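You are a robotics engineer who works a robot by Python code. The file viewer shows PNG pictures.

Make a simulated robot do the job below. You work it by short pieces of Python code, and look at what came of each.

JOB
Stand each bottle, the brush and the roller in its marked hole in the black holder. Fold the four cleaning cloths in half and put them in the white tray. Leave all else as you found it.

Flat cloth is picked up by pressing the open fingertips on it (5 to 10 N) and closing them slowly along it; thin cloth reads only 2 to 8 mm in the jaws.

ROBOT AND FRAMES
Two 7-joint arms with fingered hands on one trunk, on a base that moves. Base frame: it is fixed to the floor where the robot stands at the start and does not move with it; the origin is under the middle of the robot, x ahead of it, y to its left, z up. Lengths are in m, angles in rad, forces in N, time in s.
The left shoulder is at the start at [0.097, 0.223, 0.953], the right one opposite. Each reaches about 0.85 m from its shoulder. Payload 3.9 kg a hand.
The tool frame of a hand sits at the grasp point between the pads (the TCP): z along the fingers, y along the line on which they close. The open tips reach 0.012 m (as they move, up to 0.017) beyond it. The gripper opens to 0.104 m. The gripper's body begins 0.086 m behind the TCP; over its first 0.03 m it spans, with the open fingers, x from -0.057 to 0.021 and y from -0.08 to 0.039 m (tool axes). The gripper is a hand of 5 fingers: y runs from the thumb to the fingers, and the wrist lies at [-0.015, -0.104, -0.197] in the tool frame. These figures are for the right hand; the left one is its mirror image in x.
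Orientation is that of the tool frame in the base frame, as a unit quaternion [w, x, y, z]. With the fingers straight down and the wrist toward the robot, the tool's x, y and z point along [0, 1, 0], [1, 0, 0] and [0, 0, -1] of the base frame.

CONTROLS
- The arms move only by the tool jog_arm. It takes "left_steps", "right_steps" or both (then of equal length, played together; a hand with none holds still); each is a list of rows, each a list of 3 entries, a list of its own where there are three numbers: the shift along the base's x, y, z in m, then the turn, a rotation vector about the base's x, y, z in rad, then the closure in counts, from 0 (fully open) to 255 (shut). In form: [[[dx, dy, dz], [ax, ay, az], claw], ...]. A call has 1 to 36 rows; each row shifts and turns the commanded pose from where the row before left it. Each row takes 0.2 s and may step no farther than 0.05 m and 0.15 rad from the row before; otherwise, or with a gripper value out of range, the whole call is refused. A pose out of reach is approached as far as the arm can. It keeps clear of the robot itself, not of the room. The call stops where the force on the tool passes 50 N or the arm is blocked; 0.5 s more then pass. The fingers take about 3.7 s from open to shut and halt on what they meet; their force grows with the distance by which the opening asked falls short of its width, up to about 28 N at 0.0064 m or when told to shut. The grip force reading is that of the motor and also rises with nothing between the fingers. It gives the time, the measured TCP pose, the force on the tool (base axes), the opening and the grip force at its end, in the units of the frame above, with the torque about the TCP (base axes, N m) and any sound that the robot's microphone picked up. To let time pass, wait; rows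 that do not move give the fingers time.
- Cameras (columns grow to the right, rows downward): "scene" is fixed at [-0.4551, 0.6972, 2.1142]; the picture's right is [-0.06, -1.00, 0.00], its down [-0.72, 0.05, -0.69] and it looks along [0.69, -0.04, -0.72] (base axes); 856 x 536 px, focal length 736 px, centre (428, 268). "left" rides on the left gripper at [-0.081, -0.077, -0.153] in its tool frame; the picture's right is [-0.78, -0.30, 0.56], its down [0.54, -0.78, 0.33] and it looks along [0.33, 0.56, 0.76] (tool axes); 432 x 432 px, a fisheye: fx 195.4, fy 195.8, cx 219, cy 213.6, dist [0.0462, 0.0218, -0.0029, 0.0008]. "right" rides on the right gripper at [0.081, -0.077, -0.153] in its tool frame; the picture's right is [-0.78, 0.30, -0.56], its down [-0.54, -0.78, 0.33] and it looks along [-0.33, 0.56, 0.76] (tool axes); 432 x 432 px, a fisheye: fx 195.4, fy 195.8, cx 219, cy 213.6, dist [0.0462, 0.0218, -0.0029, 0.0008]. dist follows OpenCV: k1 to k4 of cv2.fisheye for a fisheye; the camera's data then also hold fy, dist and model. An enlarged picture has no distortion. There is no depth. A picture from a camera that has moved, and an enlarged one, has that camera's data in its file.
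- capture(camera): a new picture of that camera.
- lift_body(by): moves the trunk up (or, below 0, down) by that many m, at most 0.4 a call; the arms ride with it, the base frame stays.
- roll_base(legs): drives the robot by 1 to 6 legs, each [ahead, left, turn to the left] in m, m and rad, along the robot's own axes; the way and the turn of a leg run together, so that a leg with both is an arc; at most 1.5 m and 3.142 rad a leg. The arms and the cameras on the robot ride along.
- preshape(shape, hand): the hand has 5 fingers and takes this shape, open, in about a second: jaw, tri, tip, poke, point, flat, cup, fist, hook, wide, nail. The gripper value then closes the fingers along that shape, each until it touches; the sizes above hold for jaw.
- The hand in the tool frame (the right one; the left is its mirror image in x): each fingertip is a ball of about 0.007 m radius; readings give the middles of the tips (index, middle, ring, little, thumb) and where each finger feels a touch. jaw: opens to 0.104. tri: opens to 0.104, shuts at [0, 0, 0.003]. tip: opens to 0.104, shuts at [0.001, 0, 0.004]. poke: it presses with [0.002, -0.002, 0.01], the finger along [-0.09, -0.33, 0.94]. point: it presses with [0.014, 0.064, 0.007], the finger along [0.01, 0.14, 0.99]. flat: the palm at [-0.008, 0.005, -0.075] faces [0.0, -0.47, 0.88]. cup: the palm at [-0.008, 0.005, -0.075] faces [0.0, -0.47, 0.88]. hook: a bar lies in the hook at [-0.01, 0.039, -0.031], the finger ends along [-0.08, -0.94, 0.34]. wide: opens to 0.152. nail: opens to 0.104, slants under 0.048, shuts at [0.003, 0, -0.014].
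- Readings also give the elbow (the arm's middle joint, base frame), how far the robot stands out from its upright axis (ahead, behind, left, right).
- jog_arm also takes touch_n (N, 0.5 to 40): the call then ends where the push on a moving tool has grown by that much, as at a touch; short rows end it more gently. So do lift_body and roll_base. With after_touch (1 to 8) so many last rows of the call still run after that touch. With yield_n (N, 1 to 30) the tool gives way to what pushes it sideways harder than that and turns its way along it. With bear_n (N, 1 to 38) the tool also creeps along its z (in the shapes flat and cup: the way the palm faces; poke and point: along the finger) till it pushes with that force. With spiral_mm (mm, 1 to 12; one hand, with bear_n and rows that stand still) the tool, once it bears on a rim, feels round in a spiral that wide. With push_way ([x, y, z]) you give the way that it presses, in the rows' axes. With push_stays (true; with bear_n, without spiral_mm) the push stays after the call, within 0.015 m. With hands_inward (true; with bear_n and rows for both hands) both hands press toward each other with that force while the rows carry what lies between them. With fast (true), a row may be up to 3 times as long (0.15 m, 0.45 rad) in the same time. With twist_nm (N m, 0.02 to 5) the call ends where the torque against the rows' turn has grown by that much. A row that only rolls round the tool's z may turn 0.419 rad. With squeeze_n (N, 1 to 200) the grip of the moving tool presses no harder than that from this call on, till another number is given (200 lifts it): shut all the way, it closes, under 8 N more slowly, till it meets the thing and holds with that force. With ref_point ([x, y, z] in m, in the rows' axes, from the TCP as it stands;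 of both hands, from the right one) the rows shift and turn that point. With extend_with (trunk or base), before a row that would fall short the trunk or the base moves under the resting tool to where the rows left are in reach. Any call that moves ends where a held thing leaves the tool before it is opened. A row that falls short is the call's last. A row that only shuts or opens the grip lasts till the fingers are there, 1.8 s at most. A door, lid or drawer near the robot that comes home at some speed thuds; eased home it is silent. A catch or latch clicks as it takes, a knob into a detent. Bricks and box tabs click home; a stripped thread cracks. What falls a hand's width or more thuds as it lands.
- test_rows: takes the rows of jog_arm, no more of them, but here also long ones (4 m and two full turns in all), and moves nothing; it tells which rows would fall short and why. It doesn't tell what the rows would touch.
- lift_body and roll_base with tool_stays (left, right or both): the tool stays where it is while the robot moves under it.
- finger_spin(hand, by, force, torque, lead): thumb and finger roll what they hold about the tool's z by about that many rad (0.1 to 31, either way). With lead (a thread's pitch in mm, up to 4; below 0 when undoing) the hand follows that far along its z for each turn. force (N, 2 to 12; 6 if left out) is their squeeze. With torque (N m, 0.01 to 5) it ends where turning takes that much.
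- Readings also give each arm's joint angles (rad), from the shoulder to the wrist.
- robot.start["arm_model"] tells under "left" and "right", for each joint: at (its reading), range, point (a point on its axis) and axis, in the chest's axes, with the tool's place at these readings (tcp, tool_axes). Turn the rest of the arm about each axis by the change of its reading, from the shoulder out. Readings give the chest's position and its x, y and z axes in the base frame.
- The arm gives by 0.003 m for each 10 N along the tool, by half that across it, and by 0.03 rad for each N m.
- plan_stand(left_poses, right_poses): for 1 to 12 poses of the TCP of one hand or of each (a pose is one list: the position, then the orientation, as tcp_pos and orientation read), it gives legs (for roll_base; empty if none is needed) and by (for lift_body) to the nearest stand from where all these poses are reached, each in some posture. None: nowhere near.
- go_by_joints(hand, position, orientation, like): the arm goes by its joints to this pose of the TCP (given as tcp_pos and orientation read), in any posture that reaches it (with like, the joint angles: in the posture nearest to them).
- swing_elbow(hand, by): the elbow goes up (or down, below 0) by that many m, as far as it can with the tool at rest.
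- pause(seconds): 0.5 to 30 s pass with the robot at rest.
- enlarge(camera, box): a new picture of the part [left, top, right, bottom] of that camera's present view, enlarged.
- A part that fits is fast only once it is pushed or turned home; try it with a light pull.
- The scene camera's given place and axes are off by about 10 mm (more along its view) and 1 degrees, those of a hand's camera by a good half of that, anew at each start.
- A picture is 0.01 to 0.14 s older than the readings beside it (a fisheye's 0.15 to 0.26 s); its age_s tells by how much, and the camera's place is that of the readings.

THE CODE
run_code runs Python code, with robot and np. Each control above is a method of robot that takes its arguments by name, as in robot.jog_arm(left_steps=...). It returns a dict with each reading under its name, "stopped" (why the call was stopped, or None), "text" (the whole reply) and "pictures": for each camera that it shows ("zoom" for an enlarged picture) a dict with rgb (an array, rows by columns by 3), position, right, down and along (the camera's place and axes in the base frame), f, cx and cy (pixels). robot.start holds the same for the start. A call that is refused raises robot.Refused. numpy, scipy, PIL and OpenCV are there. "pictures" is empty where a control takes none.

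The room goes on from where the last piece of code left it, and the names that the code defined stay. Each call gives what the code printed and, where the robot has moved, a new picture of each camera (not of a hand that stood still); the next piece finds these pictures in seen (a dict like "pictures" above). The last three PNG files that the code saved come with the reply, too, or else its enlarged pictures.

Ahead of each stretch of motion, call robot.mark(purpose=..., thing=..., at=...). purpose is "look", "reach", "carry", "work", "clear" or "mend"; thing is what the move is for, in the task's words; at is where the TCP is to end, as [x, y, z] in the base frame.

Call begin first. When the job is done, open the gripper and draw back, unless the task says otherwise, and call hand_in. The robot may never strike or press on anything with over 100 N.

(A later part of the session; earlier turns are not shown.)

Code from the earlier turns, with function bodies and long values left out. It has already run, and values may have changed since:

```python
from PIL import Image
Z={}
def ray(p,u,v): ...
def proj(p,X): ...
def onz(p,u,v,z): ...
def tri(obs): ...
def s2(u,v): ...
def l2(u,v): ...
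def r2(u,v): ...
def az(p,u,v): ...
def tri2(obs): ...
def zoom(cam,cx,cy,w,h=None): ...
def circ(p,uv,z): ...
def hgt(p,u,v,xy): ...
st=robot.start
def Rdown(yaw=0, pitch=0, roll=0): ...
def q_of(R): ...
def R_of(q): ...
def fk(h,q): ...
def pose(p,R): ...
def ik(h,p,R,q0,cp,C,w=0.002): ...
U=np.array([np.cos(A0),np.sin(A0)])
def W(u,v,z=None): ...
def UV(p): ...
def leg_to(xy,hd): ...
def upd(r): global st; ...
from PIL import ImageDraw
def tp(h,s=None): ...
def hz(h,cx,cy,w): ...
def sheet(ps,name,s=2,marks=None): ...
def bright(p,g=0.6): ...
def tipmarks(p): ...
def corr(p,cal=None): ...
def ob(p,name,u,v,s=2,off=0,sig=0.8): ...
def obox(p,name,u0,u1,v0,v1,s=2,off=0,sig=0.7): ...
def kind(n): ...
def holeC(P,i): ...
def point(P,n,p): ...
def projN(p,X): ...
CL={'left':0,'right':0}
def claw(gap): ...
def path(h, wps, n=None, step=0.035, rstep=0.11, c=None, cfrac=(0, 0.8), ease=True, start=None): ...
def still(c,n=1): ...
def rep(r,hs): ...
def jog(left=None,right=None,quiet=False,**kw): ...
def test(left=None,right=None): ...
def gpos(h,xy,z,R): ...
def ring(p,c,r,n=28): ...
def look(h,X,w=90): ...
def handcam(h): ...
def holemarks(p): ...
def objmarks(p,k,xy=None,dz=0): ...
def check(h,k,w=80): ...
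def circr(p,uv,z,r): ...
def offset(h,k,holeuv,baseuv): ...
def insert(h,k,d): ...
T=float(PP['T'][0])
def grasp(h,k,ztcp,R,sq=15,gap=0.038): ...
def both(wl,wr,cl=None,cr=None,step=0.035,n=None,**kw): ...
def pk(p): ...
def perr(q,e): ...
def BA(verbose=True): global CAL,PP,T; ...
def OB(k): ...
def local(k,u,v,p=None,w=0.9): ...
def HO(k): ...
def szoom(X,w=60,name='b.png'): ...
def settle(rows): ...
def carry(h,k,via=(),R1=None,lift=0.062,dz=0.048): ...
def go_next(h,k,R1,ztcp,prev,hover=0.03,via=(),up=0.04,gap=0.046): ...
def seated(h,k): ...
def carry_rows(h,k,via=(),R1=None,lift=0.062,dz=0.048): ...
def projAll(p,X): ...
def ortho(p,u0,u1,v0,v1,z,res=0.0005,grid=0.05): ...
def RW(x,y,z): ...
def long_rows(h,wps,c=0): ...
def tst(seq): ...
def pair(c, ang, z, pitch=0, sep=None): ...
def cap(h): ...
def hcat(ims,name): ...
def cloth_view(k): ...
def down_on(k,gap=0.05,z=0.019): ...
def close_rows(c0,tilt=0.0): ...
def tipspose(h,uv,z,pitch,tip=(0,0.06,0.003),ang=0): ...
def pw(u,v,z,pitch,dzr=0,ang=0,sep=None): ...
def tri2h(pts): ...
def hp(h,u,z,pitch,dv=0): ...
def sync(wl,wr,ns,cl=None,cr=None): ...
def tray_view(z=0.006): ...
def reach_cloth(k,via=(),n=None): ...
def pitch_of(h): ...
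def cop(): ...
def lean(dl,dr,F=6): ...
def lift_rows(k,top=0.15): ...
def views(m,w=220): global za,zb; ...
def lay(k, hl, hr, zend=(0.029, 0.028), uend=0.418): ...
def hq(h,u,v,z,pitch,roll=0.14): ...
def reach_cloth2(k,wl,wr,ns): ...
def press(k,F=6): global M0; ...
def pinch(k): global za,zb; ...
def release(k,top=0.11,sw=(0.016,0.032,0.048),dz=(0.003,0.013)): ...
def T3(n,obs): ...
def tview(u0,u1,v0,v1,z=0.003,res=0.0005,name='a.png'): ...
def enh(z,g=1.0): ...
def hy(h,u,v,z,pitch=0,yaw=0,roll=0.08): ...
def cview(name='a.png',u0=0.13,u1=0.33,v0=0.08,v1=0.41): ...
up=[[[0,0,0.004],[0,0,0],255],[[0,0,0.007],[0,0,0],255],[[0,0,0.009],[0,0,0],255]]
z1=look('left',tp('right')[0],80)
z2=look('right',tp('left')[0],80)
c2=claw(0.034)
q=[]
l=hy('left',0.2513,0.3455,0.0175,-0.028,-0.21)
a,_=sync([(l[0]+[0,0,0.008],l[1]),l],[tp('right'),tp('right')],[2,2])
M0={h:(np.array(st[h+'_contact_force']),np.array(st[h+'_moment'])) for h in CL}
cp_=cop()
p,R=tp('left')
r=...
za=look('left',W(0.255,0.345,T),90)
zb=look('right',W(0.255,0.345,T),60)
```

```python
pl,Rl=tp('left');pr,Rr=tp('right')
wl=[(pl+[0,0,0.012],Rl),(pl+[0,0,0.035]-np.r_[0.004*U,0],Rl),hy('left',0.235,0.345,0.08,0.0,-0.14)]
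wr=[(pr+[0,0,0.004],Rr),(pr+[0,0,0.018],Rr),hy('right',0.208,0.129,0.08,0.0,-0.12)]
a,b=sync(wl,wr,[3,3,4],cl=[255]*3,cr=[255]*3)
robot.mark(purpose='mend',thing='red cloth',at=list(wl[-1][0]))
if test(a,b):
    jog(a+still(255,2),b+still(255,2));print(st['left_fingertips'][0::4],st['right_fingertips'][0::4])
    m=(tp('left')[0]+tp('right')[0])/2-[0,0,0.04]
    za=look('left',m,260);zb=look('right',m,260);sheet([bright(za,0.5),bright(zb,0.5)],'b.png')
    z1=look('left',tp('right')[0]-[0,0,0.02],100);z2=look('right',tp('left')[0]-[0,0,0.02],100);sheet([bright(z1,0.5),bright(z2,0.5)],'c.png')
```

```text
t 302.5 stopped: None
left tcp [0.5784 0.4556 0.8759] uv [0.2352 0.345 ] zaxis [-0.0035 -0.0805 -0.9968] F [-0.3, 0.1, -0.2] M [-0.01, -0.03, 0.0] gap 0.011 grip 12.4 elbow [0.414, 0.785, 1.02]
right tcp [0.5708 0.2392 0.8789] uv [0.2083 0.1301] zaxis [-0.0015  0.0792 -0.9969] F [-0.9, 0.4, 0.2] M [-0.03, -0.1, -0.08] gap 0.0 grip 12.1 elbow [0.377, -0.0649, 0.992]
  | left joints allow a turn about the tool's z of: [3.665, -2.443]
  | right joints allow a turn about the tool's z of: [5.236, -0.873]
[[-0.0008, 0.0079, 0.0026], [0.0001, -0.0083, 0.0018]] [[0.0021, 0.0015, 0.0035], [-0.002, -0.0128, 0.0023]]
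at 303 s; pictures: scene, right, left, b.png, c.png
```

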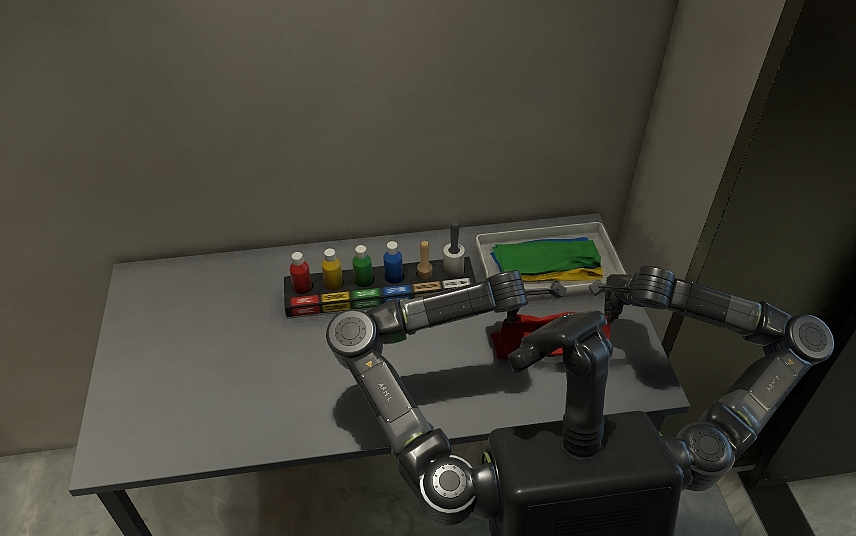

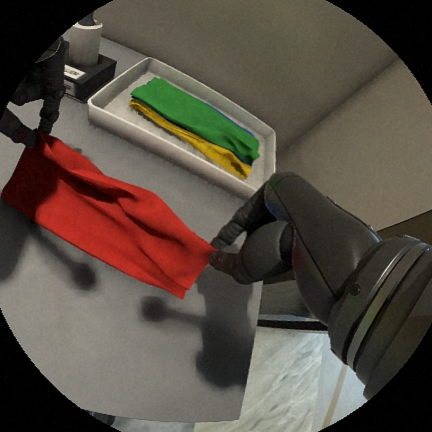

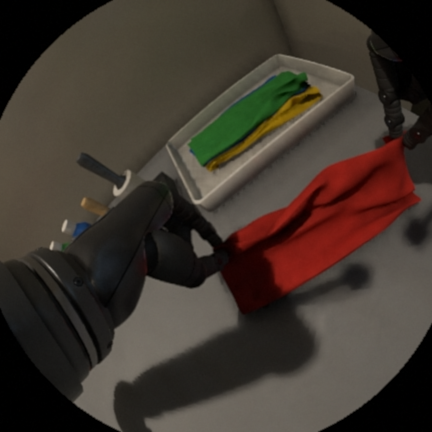

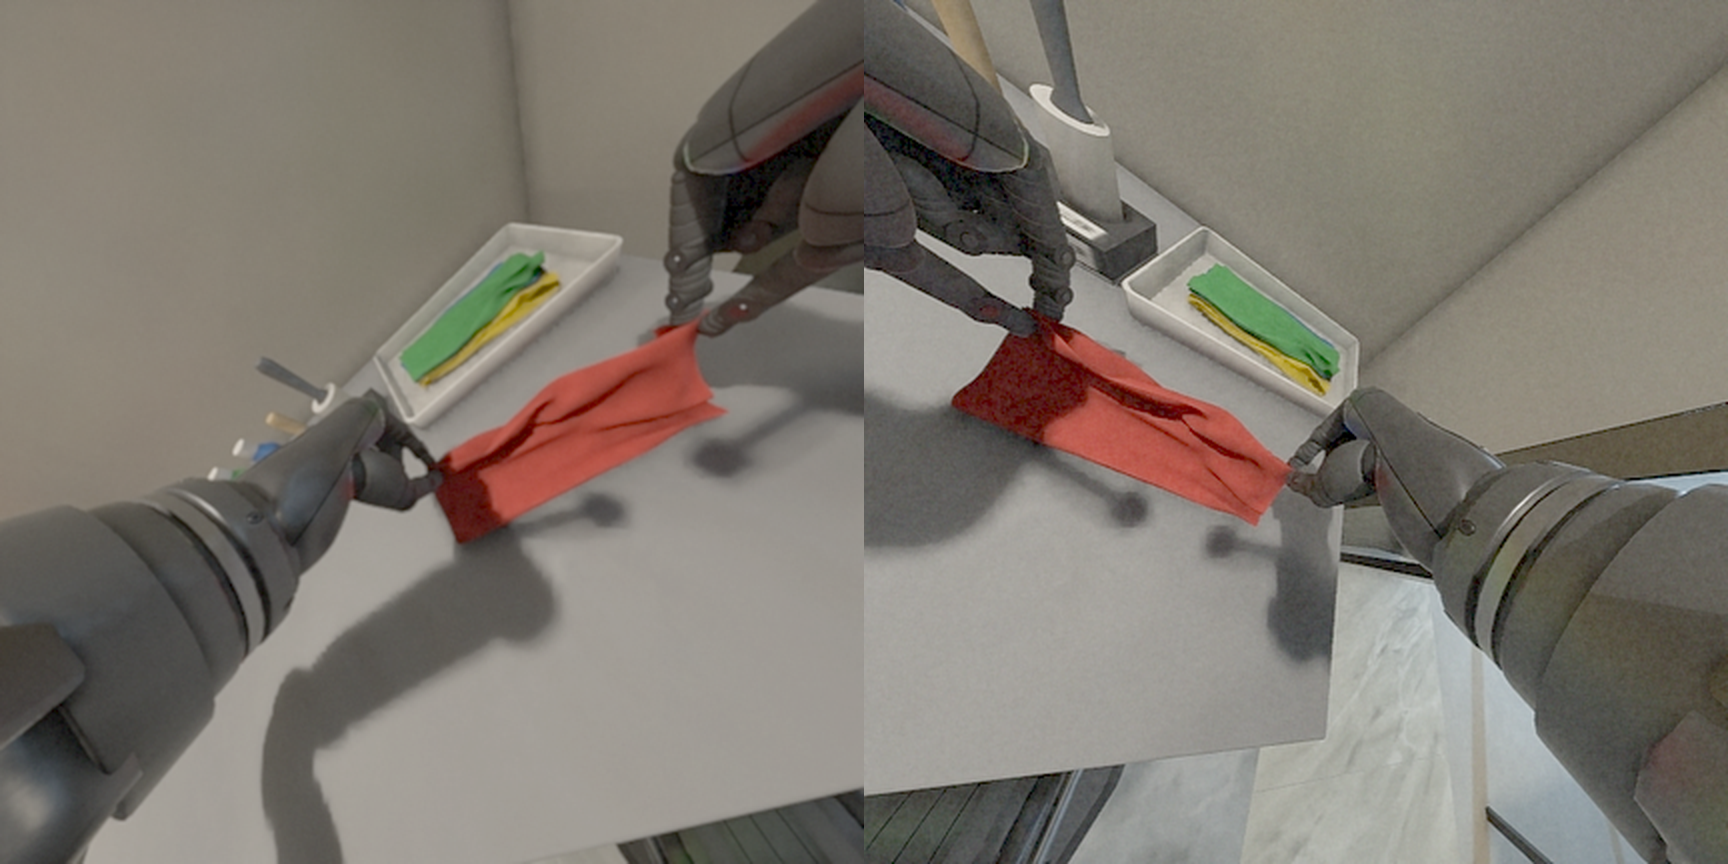

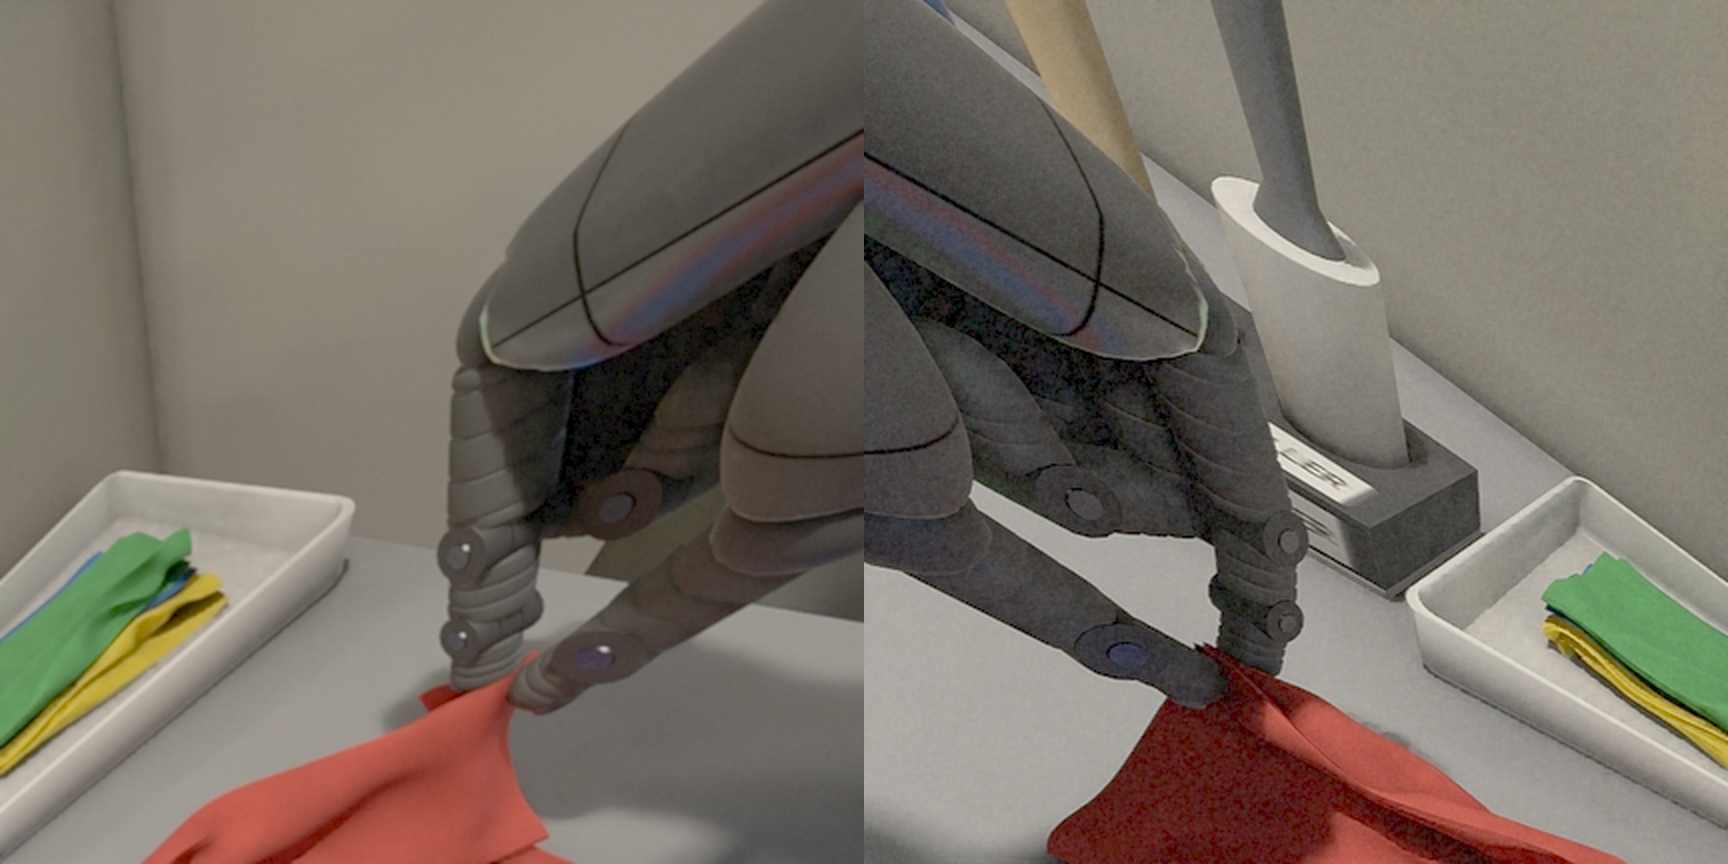

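```python
HS=0.111
def ep(u,v,z,pitch,hs=None,du=0,dz=0,yaw=0):
    hs=hs or HS
    return hy('left',u+du,v+hs,z+dz,pitch,yaw),hy('right',u-du,v-hs,z-dz,pitch,yaw)
wps=[ep(0.222,0.236,0.16,0.08,hs=0.1095,du=0.007,yaw=-0.07),ep(0.25,0.225,0.275,0.3)]
a,b=sync([w[0] for w in wps],[w[1] for w in wps],[5,7])
robot.mark(purpose='mend',thing='red cloth',at=list(wps[-1][0][0]))
if test(a,b):
    jog(a+still(255,3),b+still(255,3))
    m=(tp('left')[0]+tp('right')[0])/2-[0,0,0.08]
    za=look('left',m,240);zb=look('right',m,240);sheet([bright(za,0.5),bright(zb,0.5)],'b.png');szoom(m,220,'c.png')
```

```text
t 306.0 stopped: None
left tcp [0.5945 0.4478 1.0739] uv [0.2505 0.3358] zaxis [ 0.304  -0.0553 -0.9511] F [-0.3, 0.0, -0.2] M [0.01, -0.02, 0.0] gap 0.0109 grip 11.8 elbow [0.389, 0.746, 1.124]
right tcp [0.6144 0.2263 1.0743] uv [0.2505 0.1134] zaxis [ 0.2938  0.1068 -0.9499] F [-0.6, 0.5, 0.3] M [-0.06, -0.02, -0.11] gap 0.0 grip 11.9 elbow [0.377, -0.049, 1.052]
  | left joints allow a turn about the tool's z of: [2.618, -1.745]
  | right joints allow a turn about the tool's z of: [2.443, -0.524]
at 307 s; pictures: scene, right, left, b.png, c.png
```

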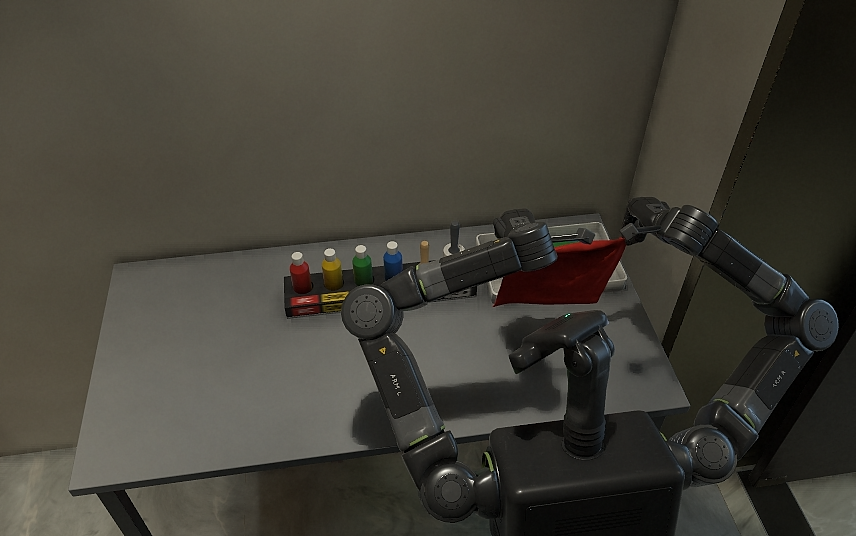

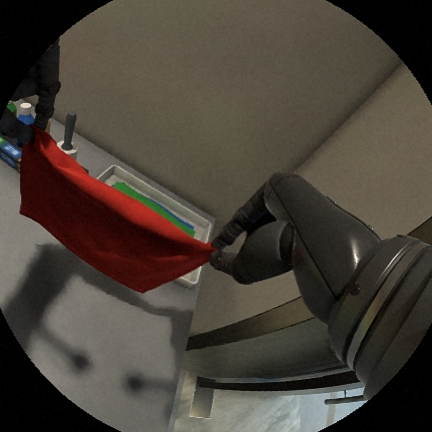

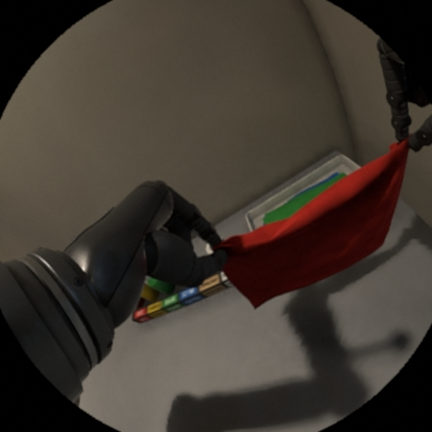

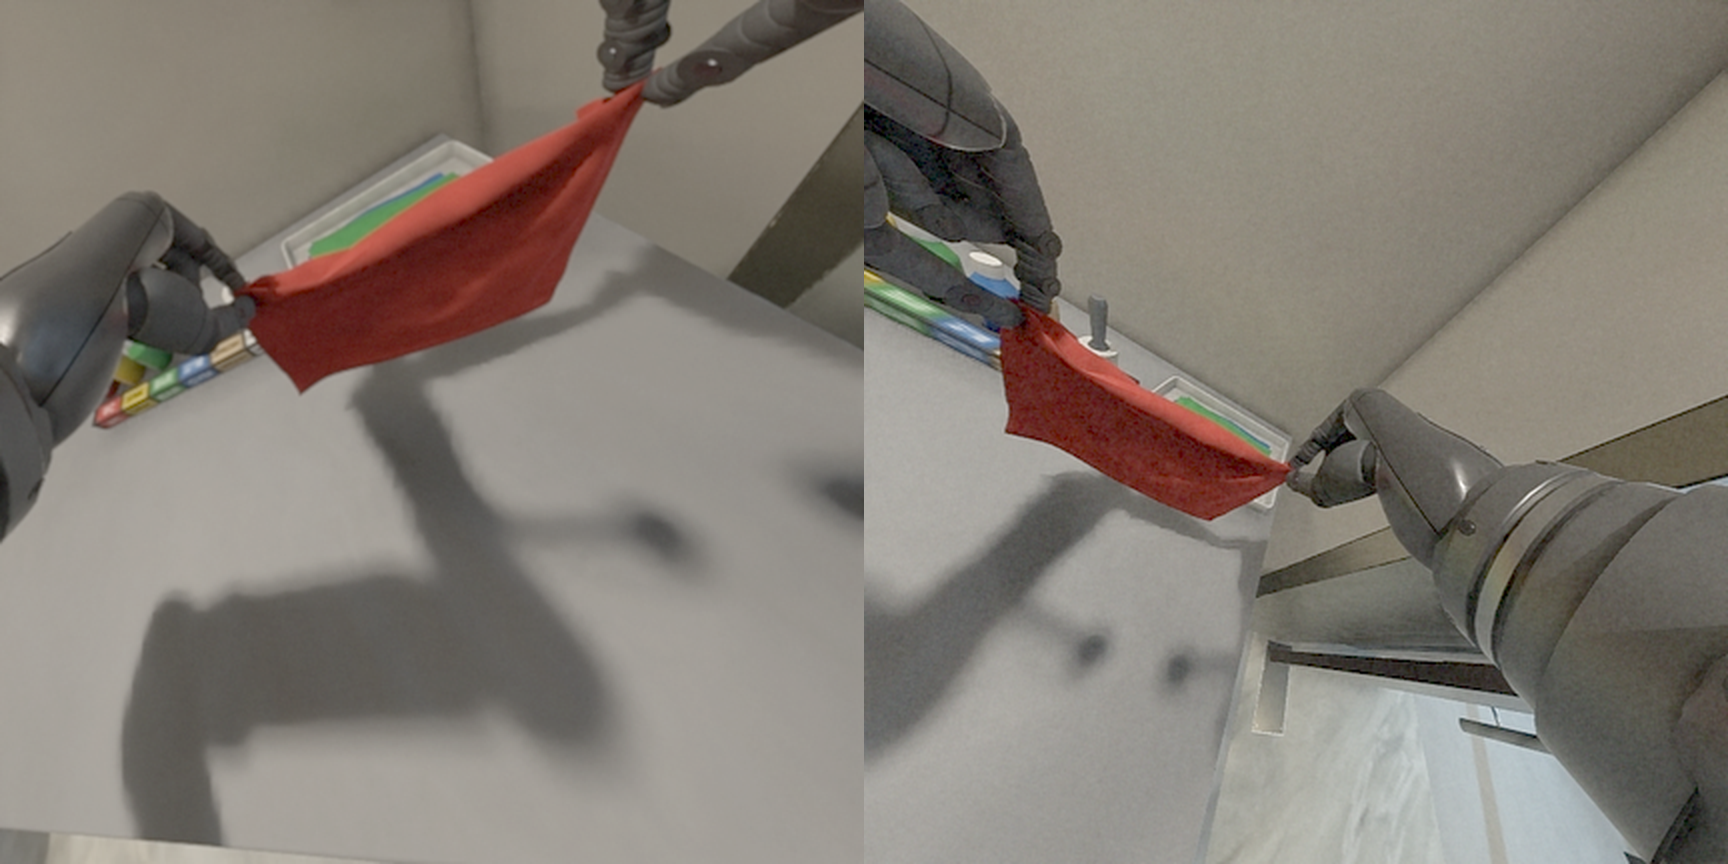

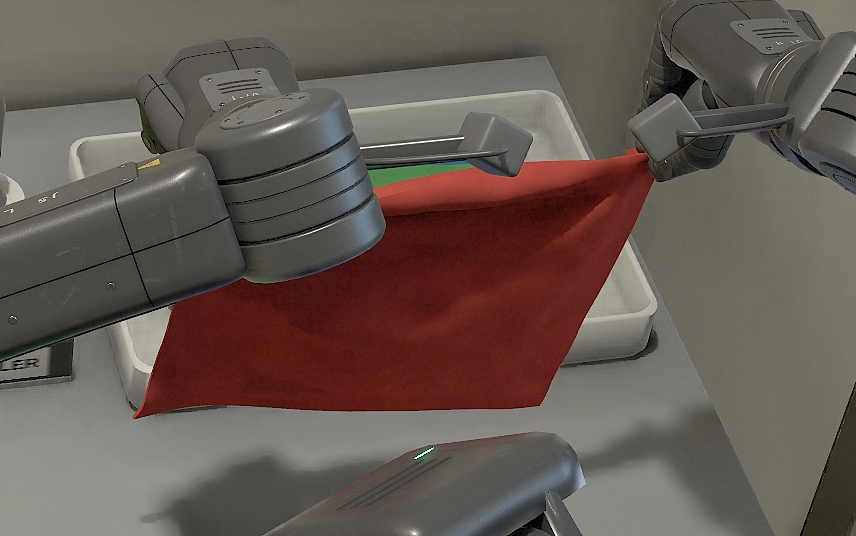

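```python
qa,qb,qs=corr(za),corr(zb),corr(Z['sz'])
LL=T3('LL',[(qa,301/2,395/2),(qb,(1005-864)/2,432/2),(qs,134,418)])
LR=T3('LR',[(qa,550/2,300/2),(qb,(1211-864)/2,520/2),(qs,540,405)])
z1=look('left',tp('right')[0]-[0,0,0.012],50);z2=look('right',tp('left')[0]-[0,0,0.012],50);sheet([bright(z1,0.5),bright(z2,0.5)],'c.png')
z3=look('left',tp('left')[0],70);z4=look('right',tp('right')[0],70);sheet([bright(z3,0.5),bright(z4,0.5)],'b.png')
print(st['left_fingertips'][0::4],st['right_fingertips'][0::4])
```

```text
LL [0.2485 0.3808 0.099 ] [0.0017, 0.0008, 0.0014]
LR [0.2589 0.1349 0.0603] [0.0029, 0.0028, 0.0014]
[[-0.0014, 0.0095, 0.0028], [0.0005, -0.0084, 0.0006]] [[0.0021, 0.0015, 0.0035], [-0.002, -0.0128, 0.0023]]
at 307 s; pictures: c.png, b.png
```

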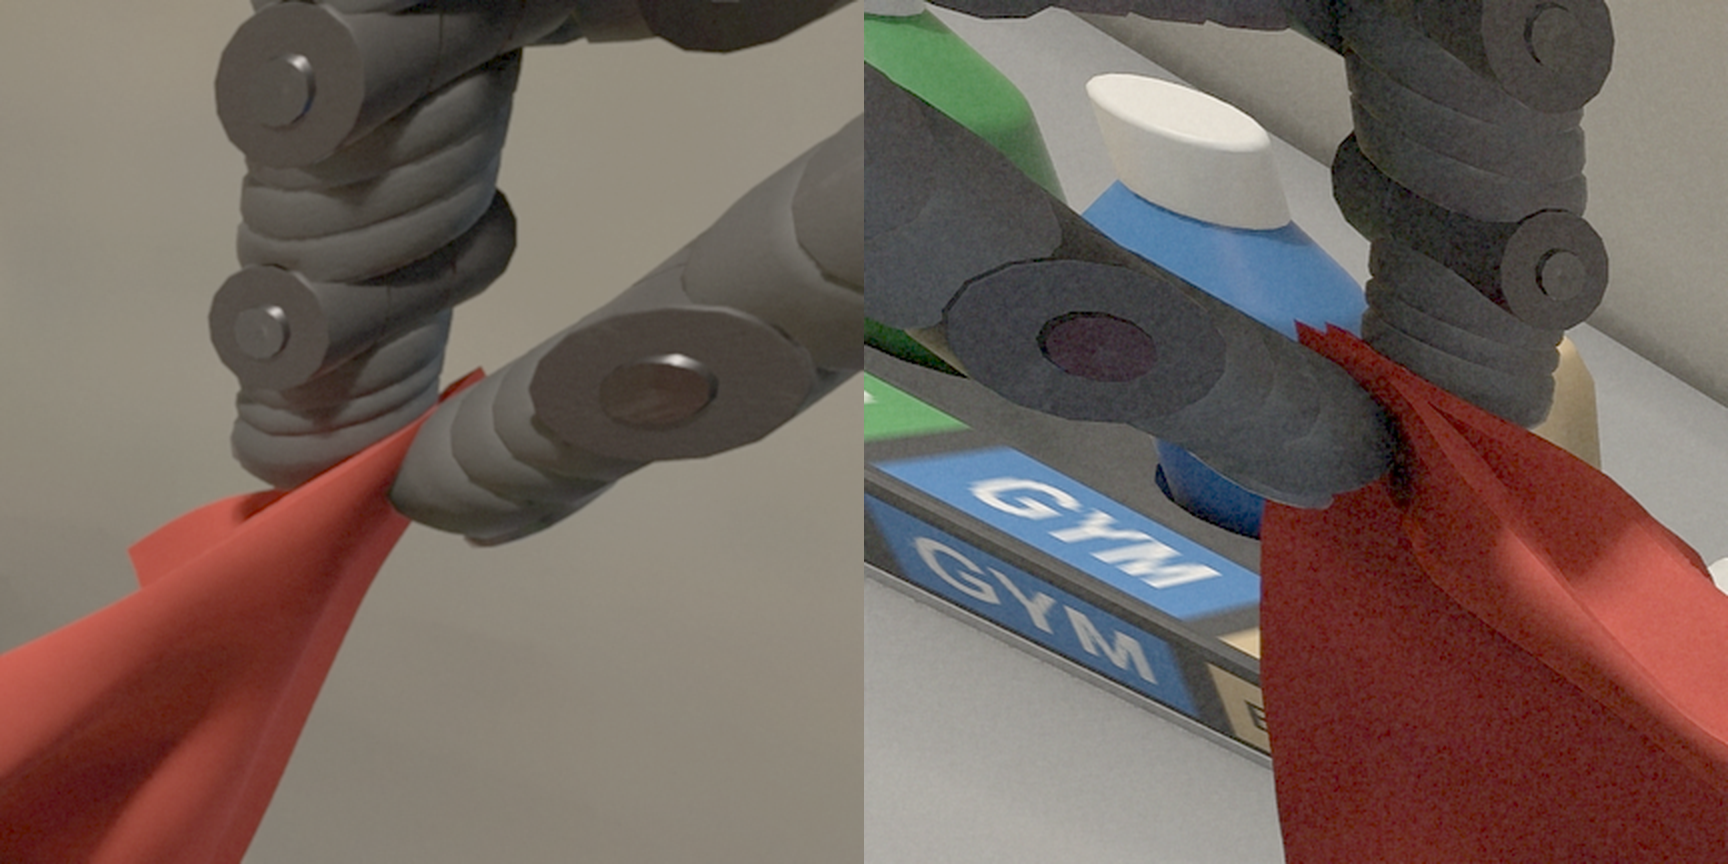

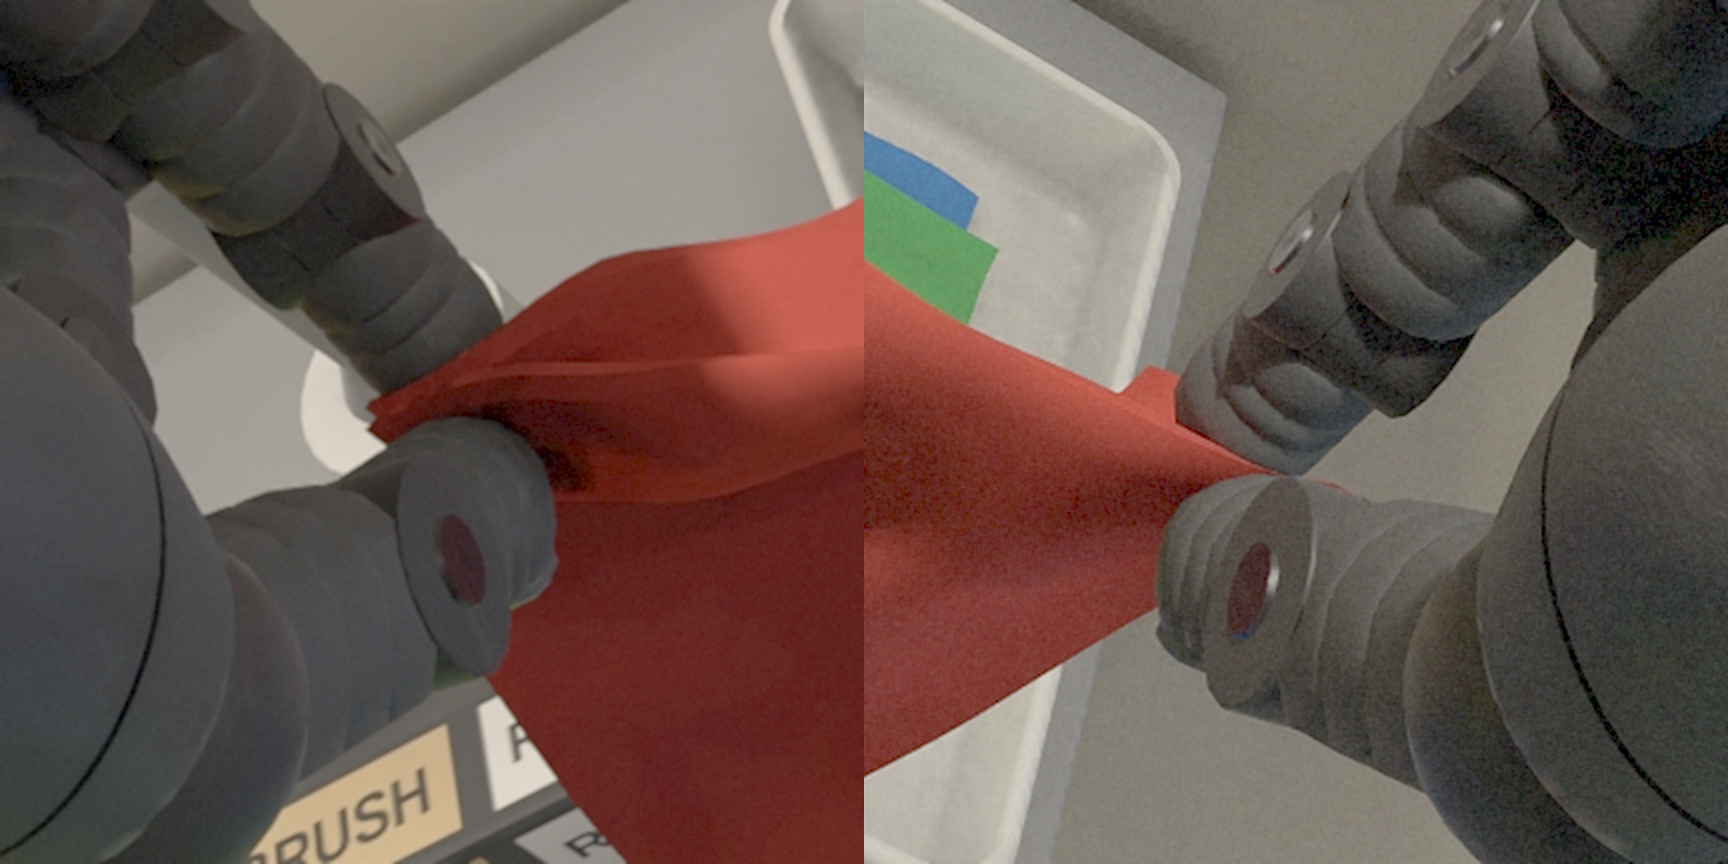

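```python
ps=corr(cap('scene'));pr_=cap('right')
# vertical front edge of the side wall: search xy whose projection fits the scene edge (805,0)-(665,350)
im=Image.fromarray(bright(pr_,0.6)['rgb']).resize((864,864));d=ImageDraw.Draw(im)
best=[]
for x in np.arange(0.5,0.95,0.05):
    ys=np.arange(-0.4,0.3,0.002);e=[]
    for y in ys:
        c=proj(ps,np.array([x,y,1.0]));e.append(abs(c[0]-(805-(805-665)*c[1]/350)))
    y=ys[int(np.argmin(e))];print(round(x,2),round(y,3),UV(np.array([x,y,1.0]))[:2])
    pts=[tuple(2*np.array(proj(corr(pr_),np.array([x,y,z])))) for z in np.arange(0.2,1.4,0.05)]
    d.line(pts,fill=(255,255,0));d.text(pts[16],'%.2f'%x,fill=(255,0,0))
im.save('a.png')
```

```text
0.5 0.118 [0.1269 0.0157]
0.55 0.088 [ 0.174  -0.0186]
0.6 0.056 [ 0.221 -0.055]
0.65 0.026 [ 0.2681 -0.0893]
0.7 -0.006 [ 0.315  -0.1257]
0.75 -0.036 [ 0.3621 -0.16  ]
0.8 -0.068 [ 0.4091 -0.1964]
0.85 -0.098 [ 0.4562 -0.2307]
0.9 -0.13 [ 0.5031 -0.267 ]
at 307 s; pictures: a.png
```

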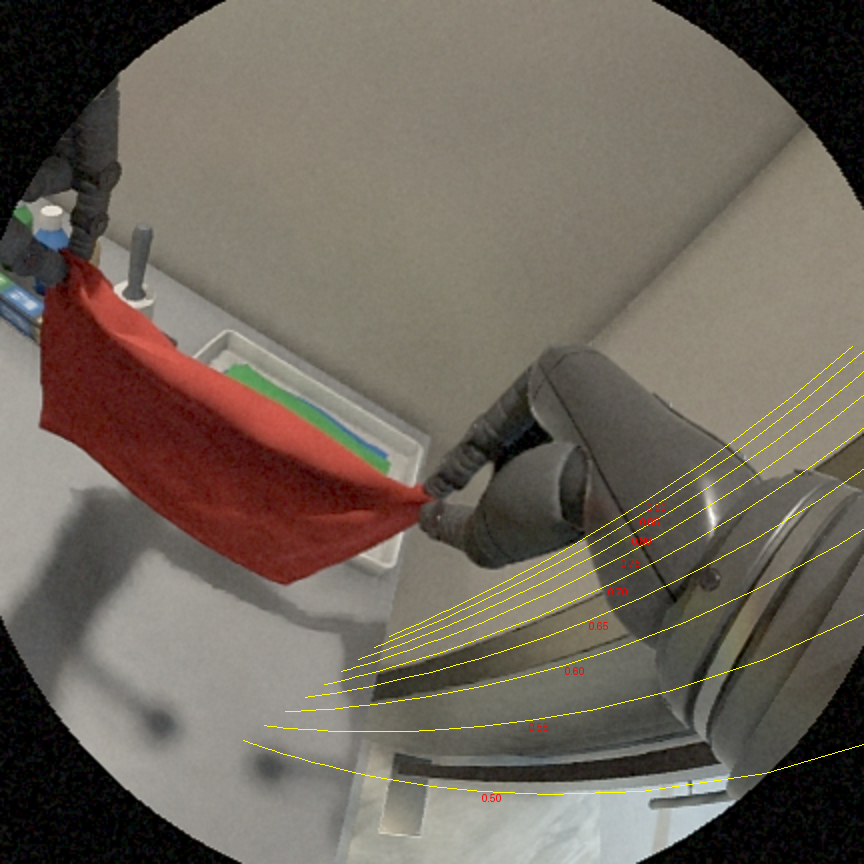

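```python
def dp(u,zr,pitch,dz=0.036,du=0.0,v=0.194,hs=0.1105):
    return hy('left',u-du,v+hs,zr-dz,pitch),hy('right',u,v-hs,zr,pitch)
wps=[dp(0.33,0.292,0.36,dz=0.028,v=0.203),dp(0.44,0.285,0.44),dp(0.503,0.258,0.48)]
a,b=sync([w[0] for w in wps],[w[1] for w in wps],[5,5,6])
robot.mark(purpose='carry',thing='red cloth',at=list(wps[-1][0][0]))
if test(a,b):
    jog(a+still(255,4),b+still(255,4))
    m=(tp('left')[0]+tp('right')[0])/2-[0,0,0.12]
    za=look('left',m,200);zb=look('right',m,200);sheet([bright(za,0.5),bright(zb,0.5)],'b.png');szoom(W(0.47,0.2,T+0.09),200,'c.png')
```

```text
t 311.9 stopped: None
left tcp [0.8489 0.44   1.0216] uv [0.5032 0.3052] zaxis [ 0.4604 -0.0385 -0.8869] F [-0.3, 0.2, -0.2] M [-0.03, -0.03, -0.04] gap 0.0108 grip 12.2 elbow [0.442, 0.646, 1.061]
right tcp [0.868  0.2191 1.0565] uv [0.5025 0.0835] zaxis [ 0.4463  0.1173 -0.8872] F [-0.7, 0.4, 0.2] M [-0.05, -0.01, -0.08] gap 0.0 grip 11.7 elbow [0.455, 0.045, 1.035]
  | left joints allow a turn about the tool's z of: [0.873, -0.524]
  | right joints allow a turn about the tool's z of: [1.222, -0.175]
at 313 s; pictures: scene, right, left, b.png, c.png
```

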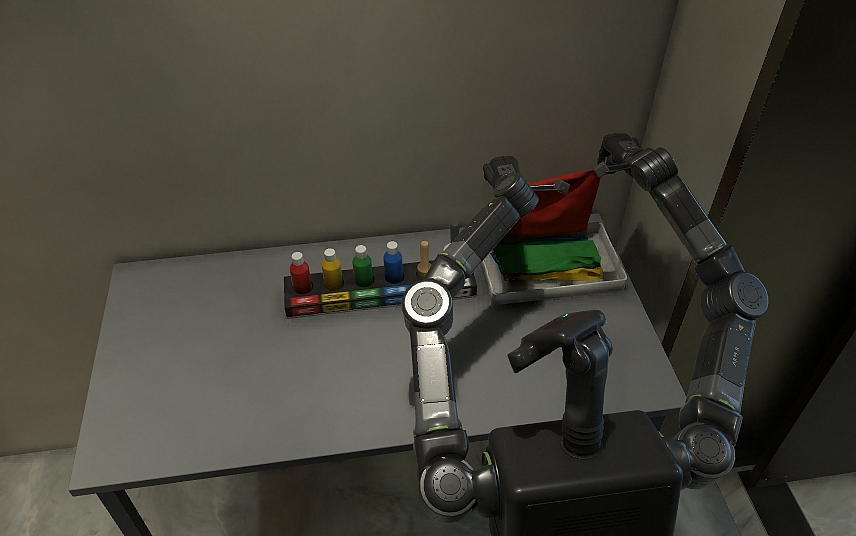

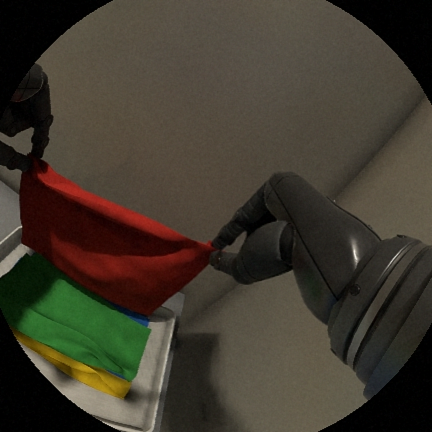

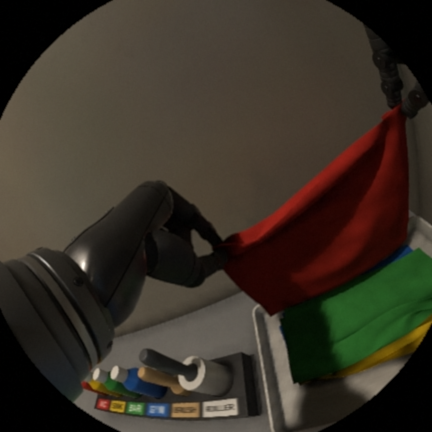

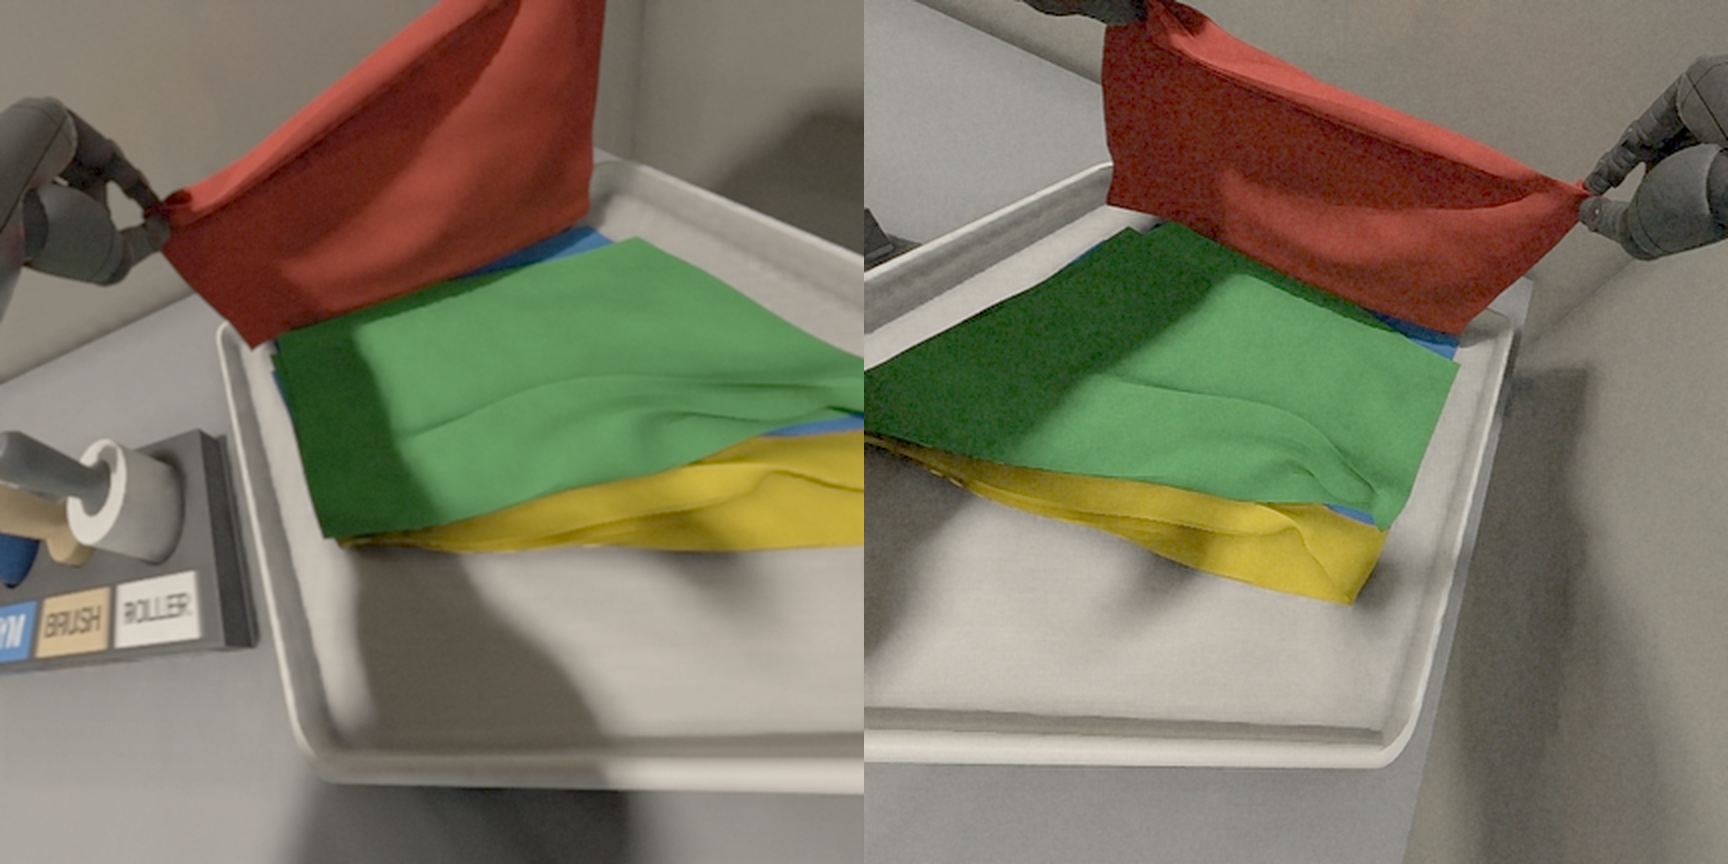

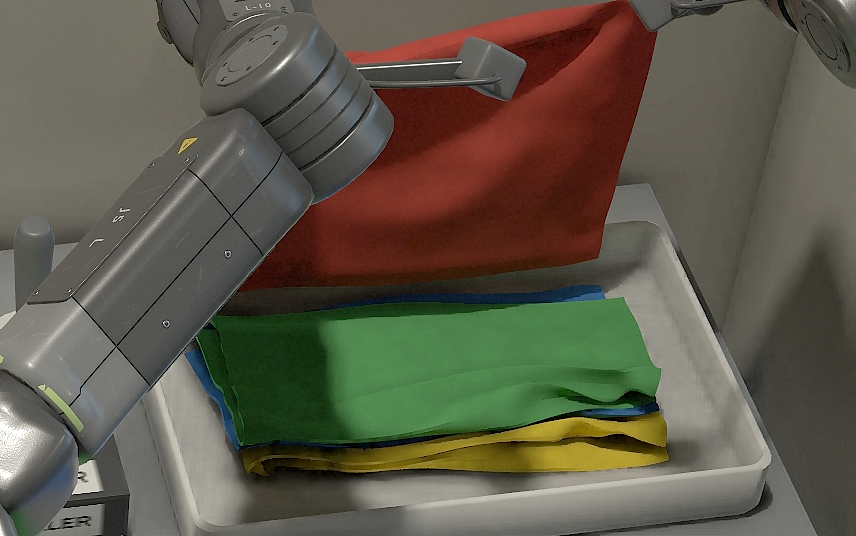

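```python
qa,qb,qs=corr(za),corr(zb),corr(Z['sz'])
LL=T3('LL',[(qa,253/2,349/2),(qb,(1106-864)/2,205/2)])
LR=T3('LR',[(qa,589/2,214/2),(qb,(1462-864)/2,336/2),(qs,600,259)])
T3('green farL',[(qa,274/2,340/2),(qb,(1171-864)/2,219/2)]);T3('green farR',[(qa,637/2,237/2),(qb,(1459-864)/2,365/2),(qs,624,297)])
print(UV(tp('left')[0])-[0,0,T],UV(tp('right')[0])-[0,0,T])
```

```text
LL [0.5024 0.3236 0.0538] [0.0002, 0.0002]
LR [0.5125 0.0777 0.0407] [0.0008, 0.0013, 0.0007]
green farL [ 0.5358  0.3203 -0.0052] [0.0017, 0.0017]
green farR [0.4989 0.0654 0.0215] [0.0003, 0.0005, 0.0007]
[0.5032 0.3052 0.2225] [0.5025 0.0835 0.2574]
at 313 s; pictures: none, as the robot has not moved
```

```python
D=0.047
wps=[dp(0.501,0.237,0.48,dz=D,v=0.195),dp(0.485,0.228,0.46,dz=D,v=0.195),dp(0.44,0.183,0.40,dz=D,v=0.195),dp(0.394,0.134,0.34,dz=D,v=0.195)]
a,b=sync([w[0] for w in wps],[w[1] for w in wps],[3,2,4,5])
robot.mark(purpose='work',thing='red cloth',at=list(wps[-1][0][0]))
if test(a,b):
    jog(a+still(255,2),b+still(255,2));views(W(0.44,0.195,T+0.06),240);tray_view(0.022)
```

```text
t 316.5 stopped: None
left tcp [0.7392 0.4303 0.8858] uv [0.3931 0.3054] zaxis [ 0.3417 -0.0513 -0.9384] F [-0.3, -0.1, 0.0] M [0.01, -0.03, 0.01] gap 0.0107 grip 12.3 elbow [0.441, 0.721, 1.015]
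right tcp [0.7596 0.2108 0.9329] uv [0.3938 0.0849] zaxis [ 0.3228  0.1173 -0.9392] F [-0.7, 0.6, 0.5] M [-0.06, -0.01, -0.09] gap 0.0 grip 11.9 elbow [0.403, -0.044, 0.978]
  | left joints allow a turn about the tool's z of: [2.094, -1.571]
  | right joints allow a turn about the tool's z of: [2.443, -0.349]
at 317 s; pictures: scene, right, left, b.png, c.png, a.png
```

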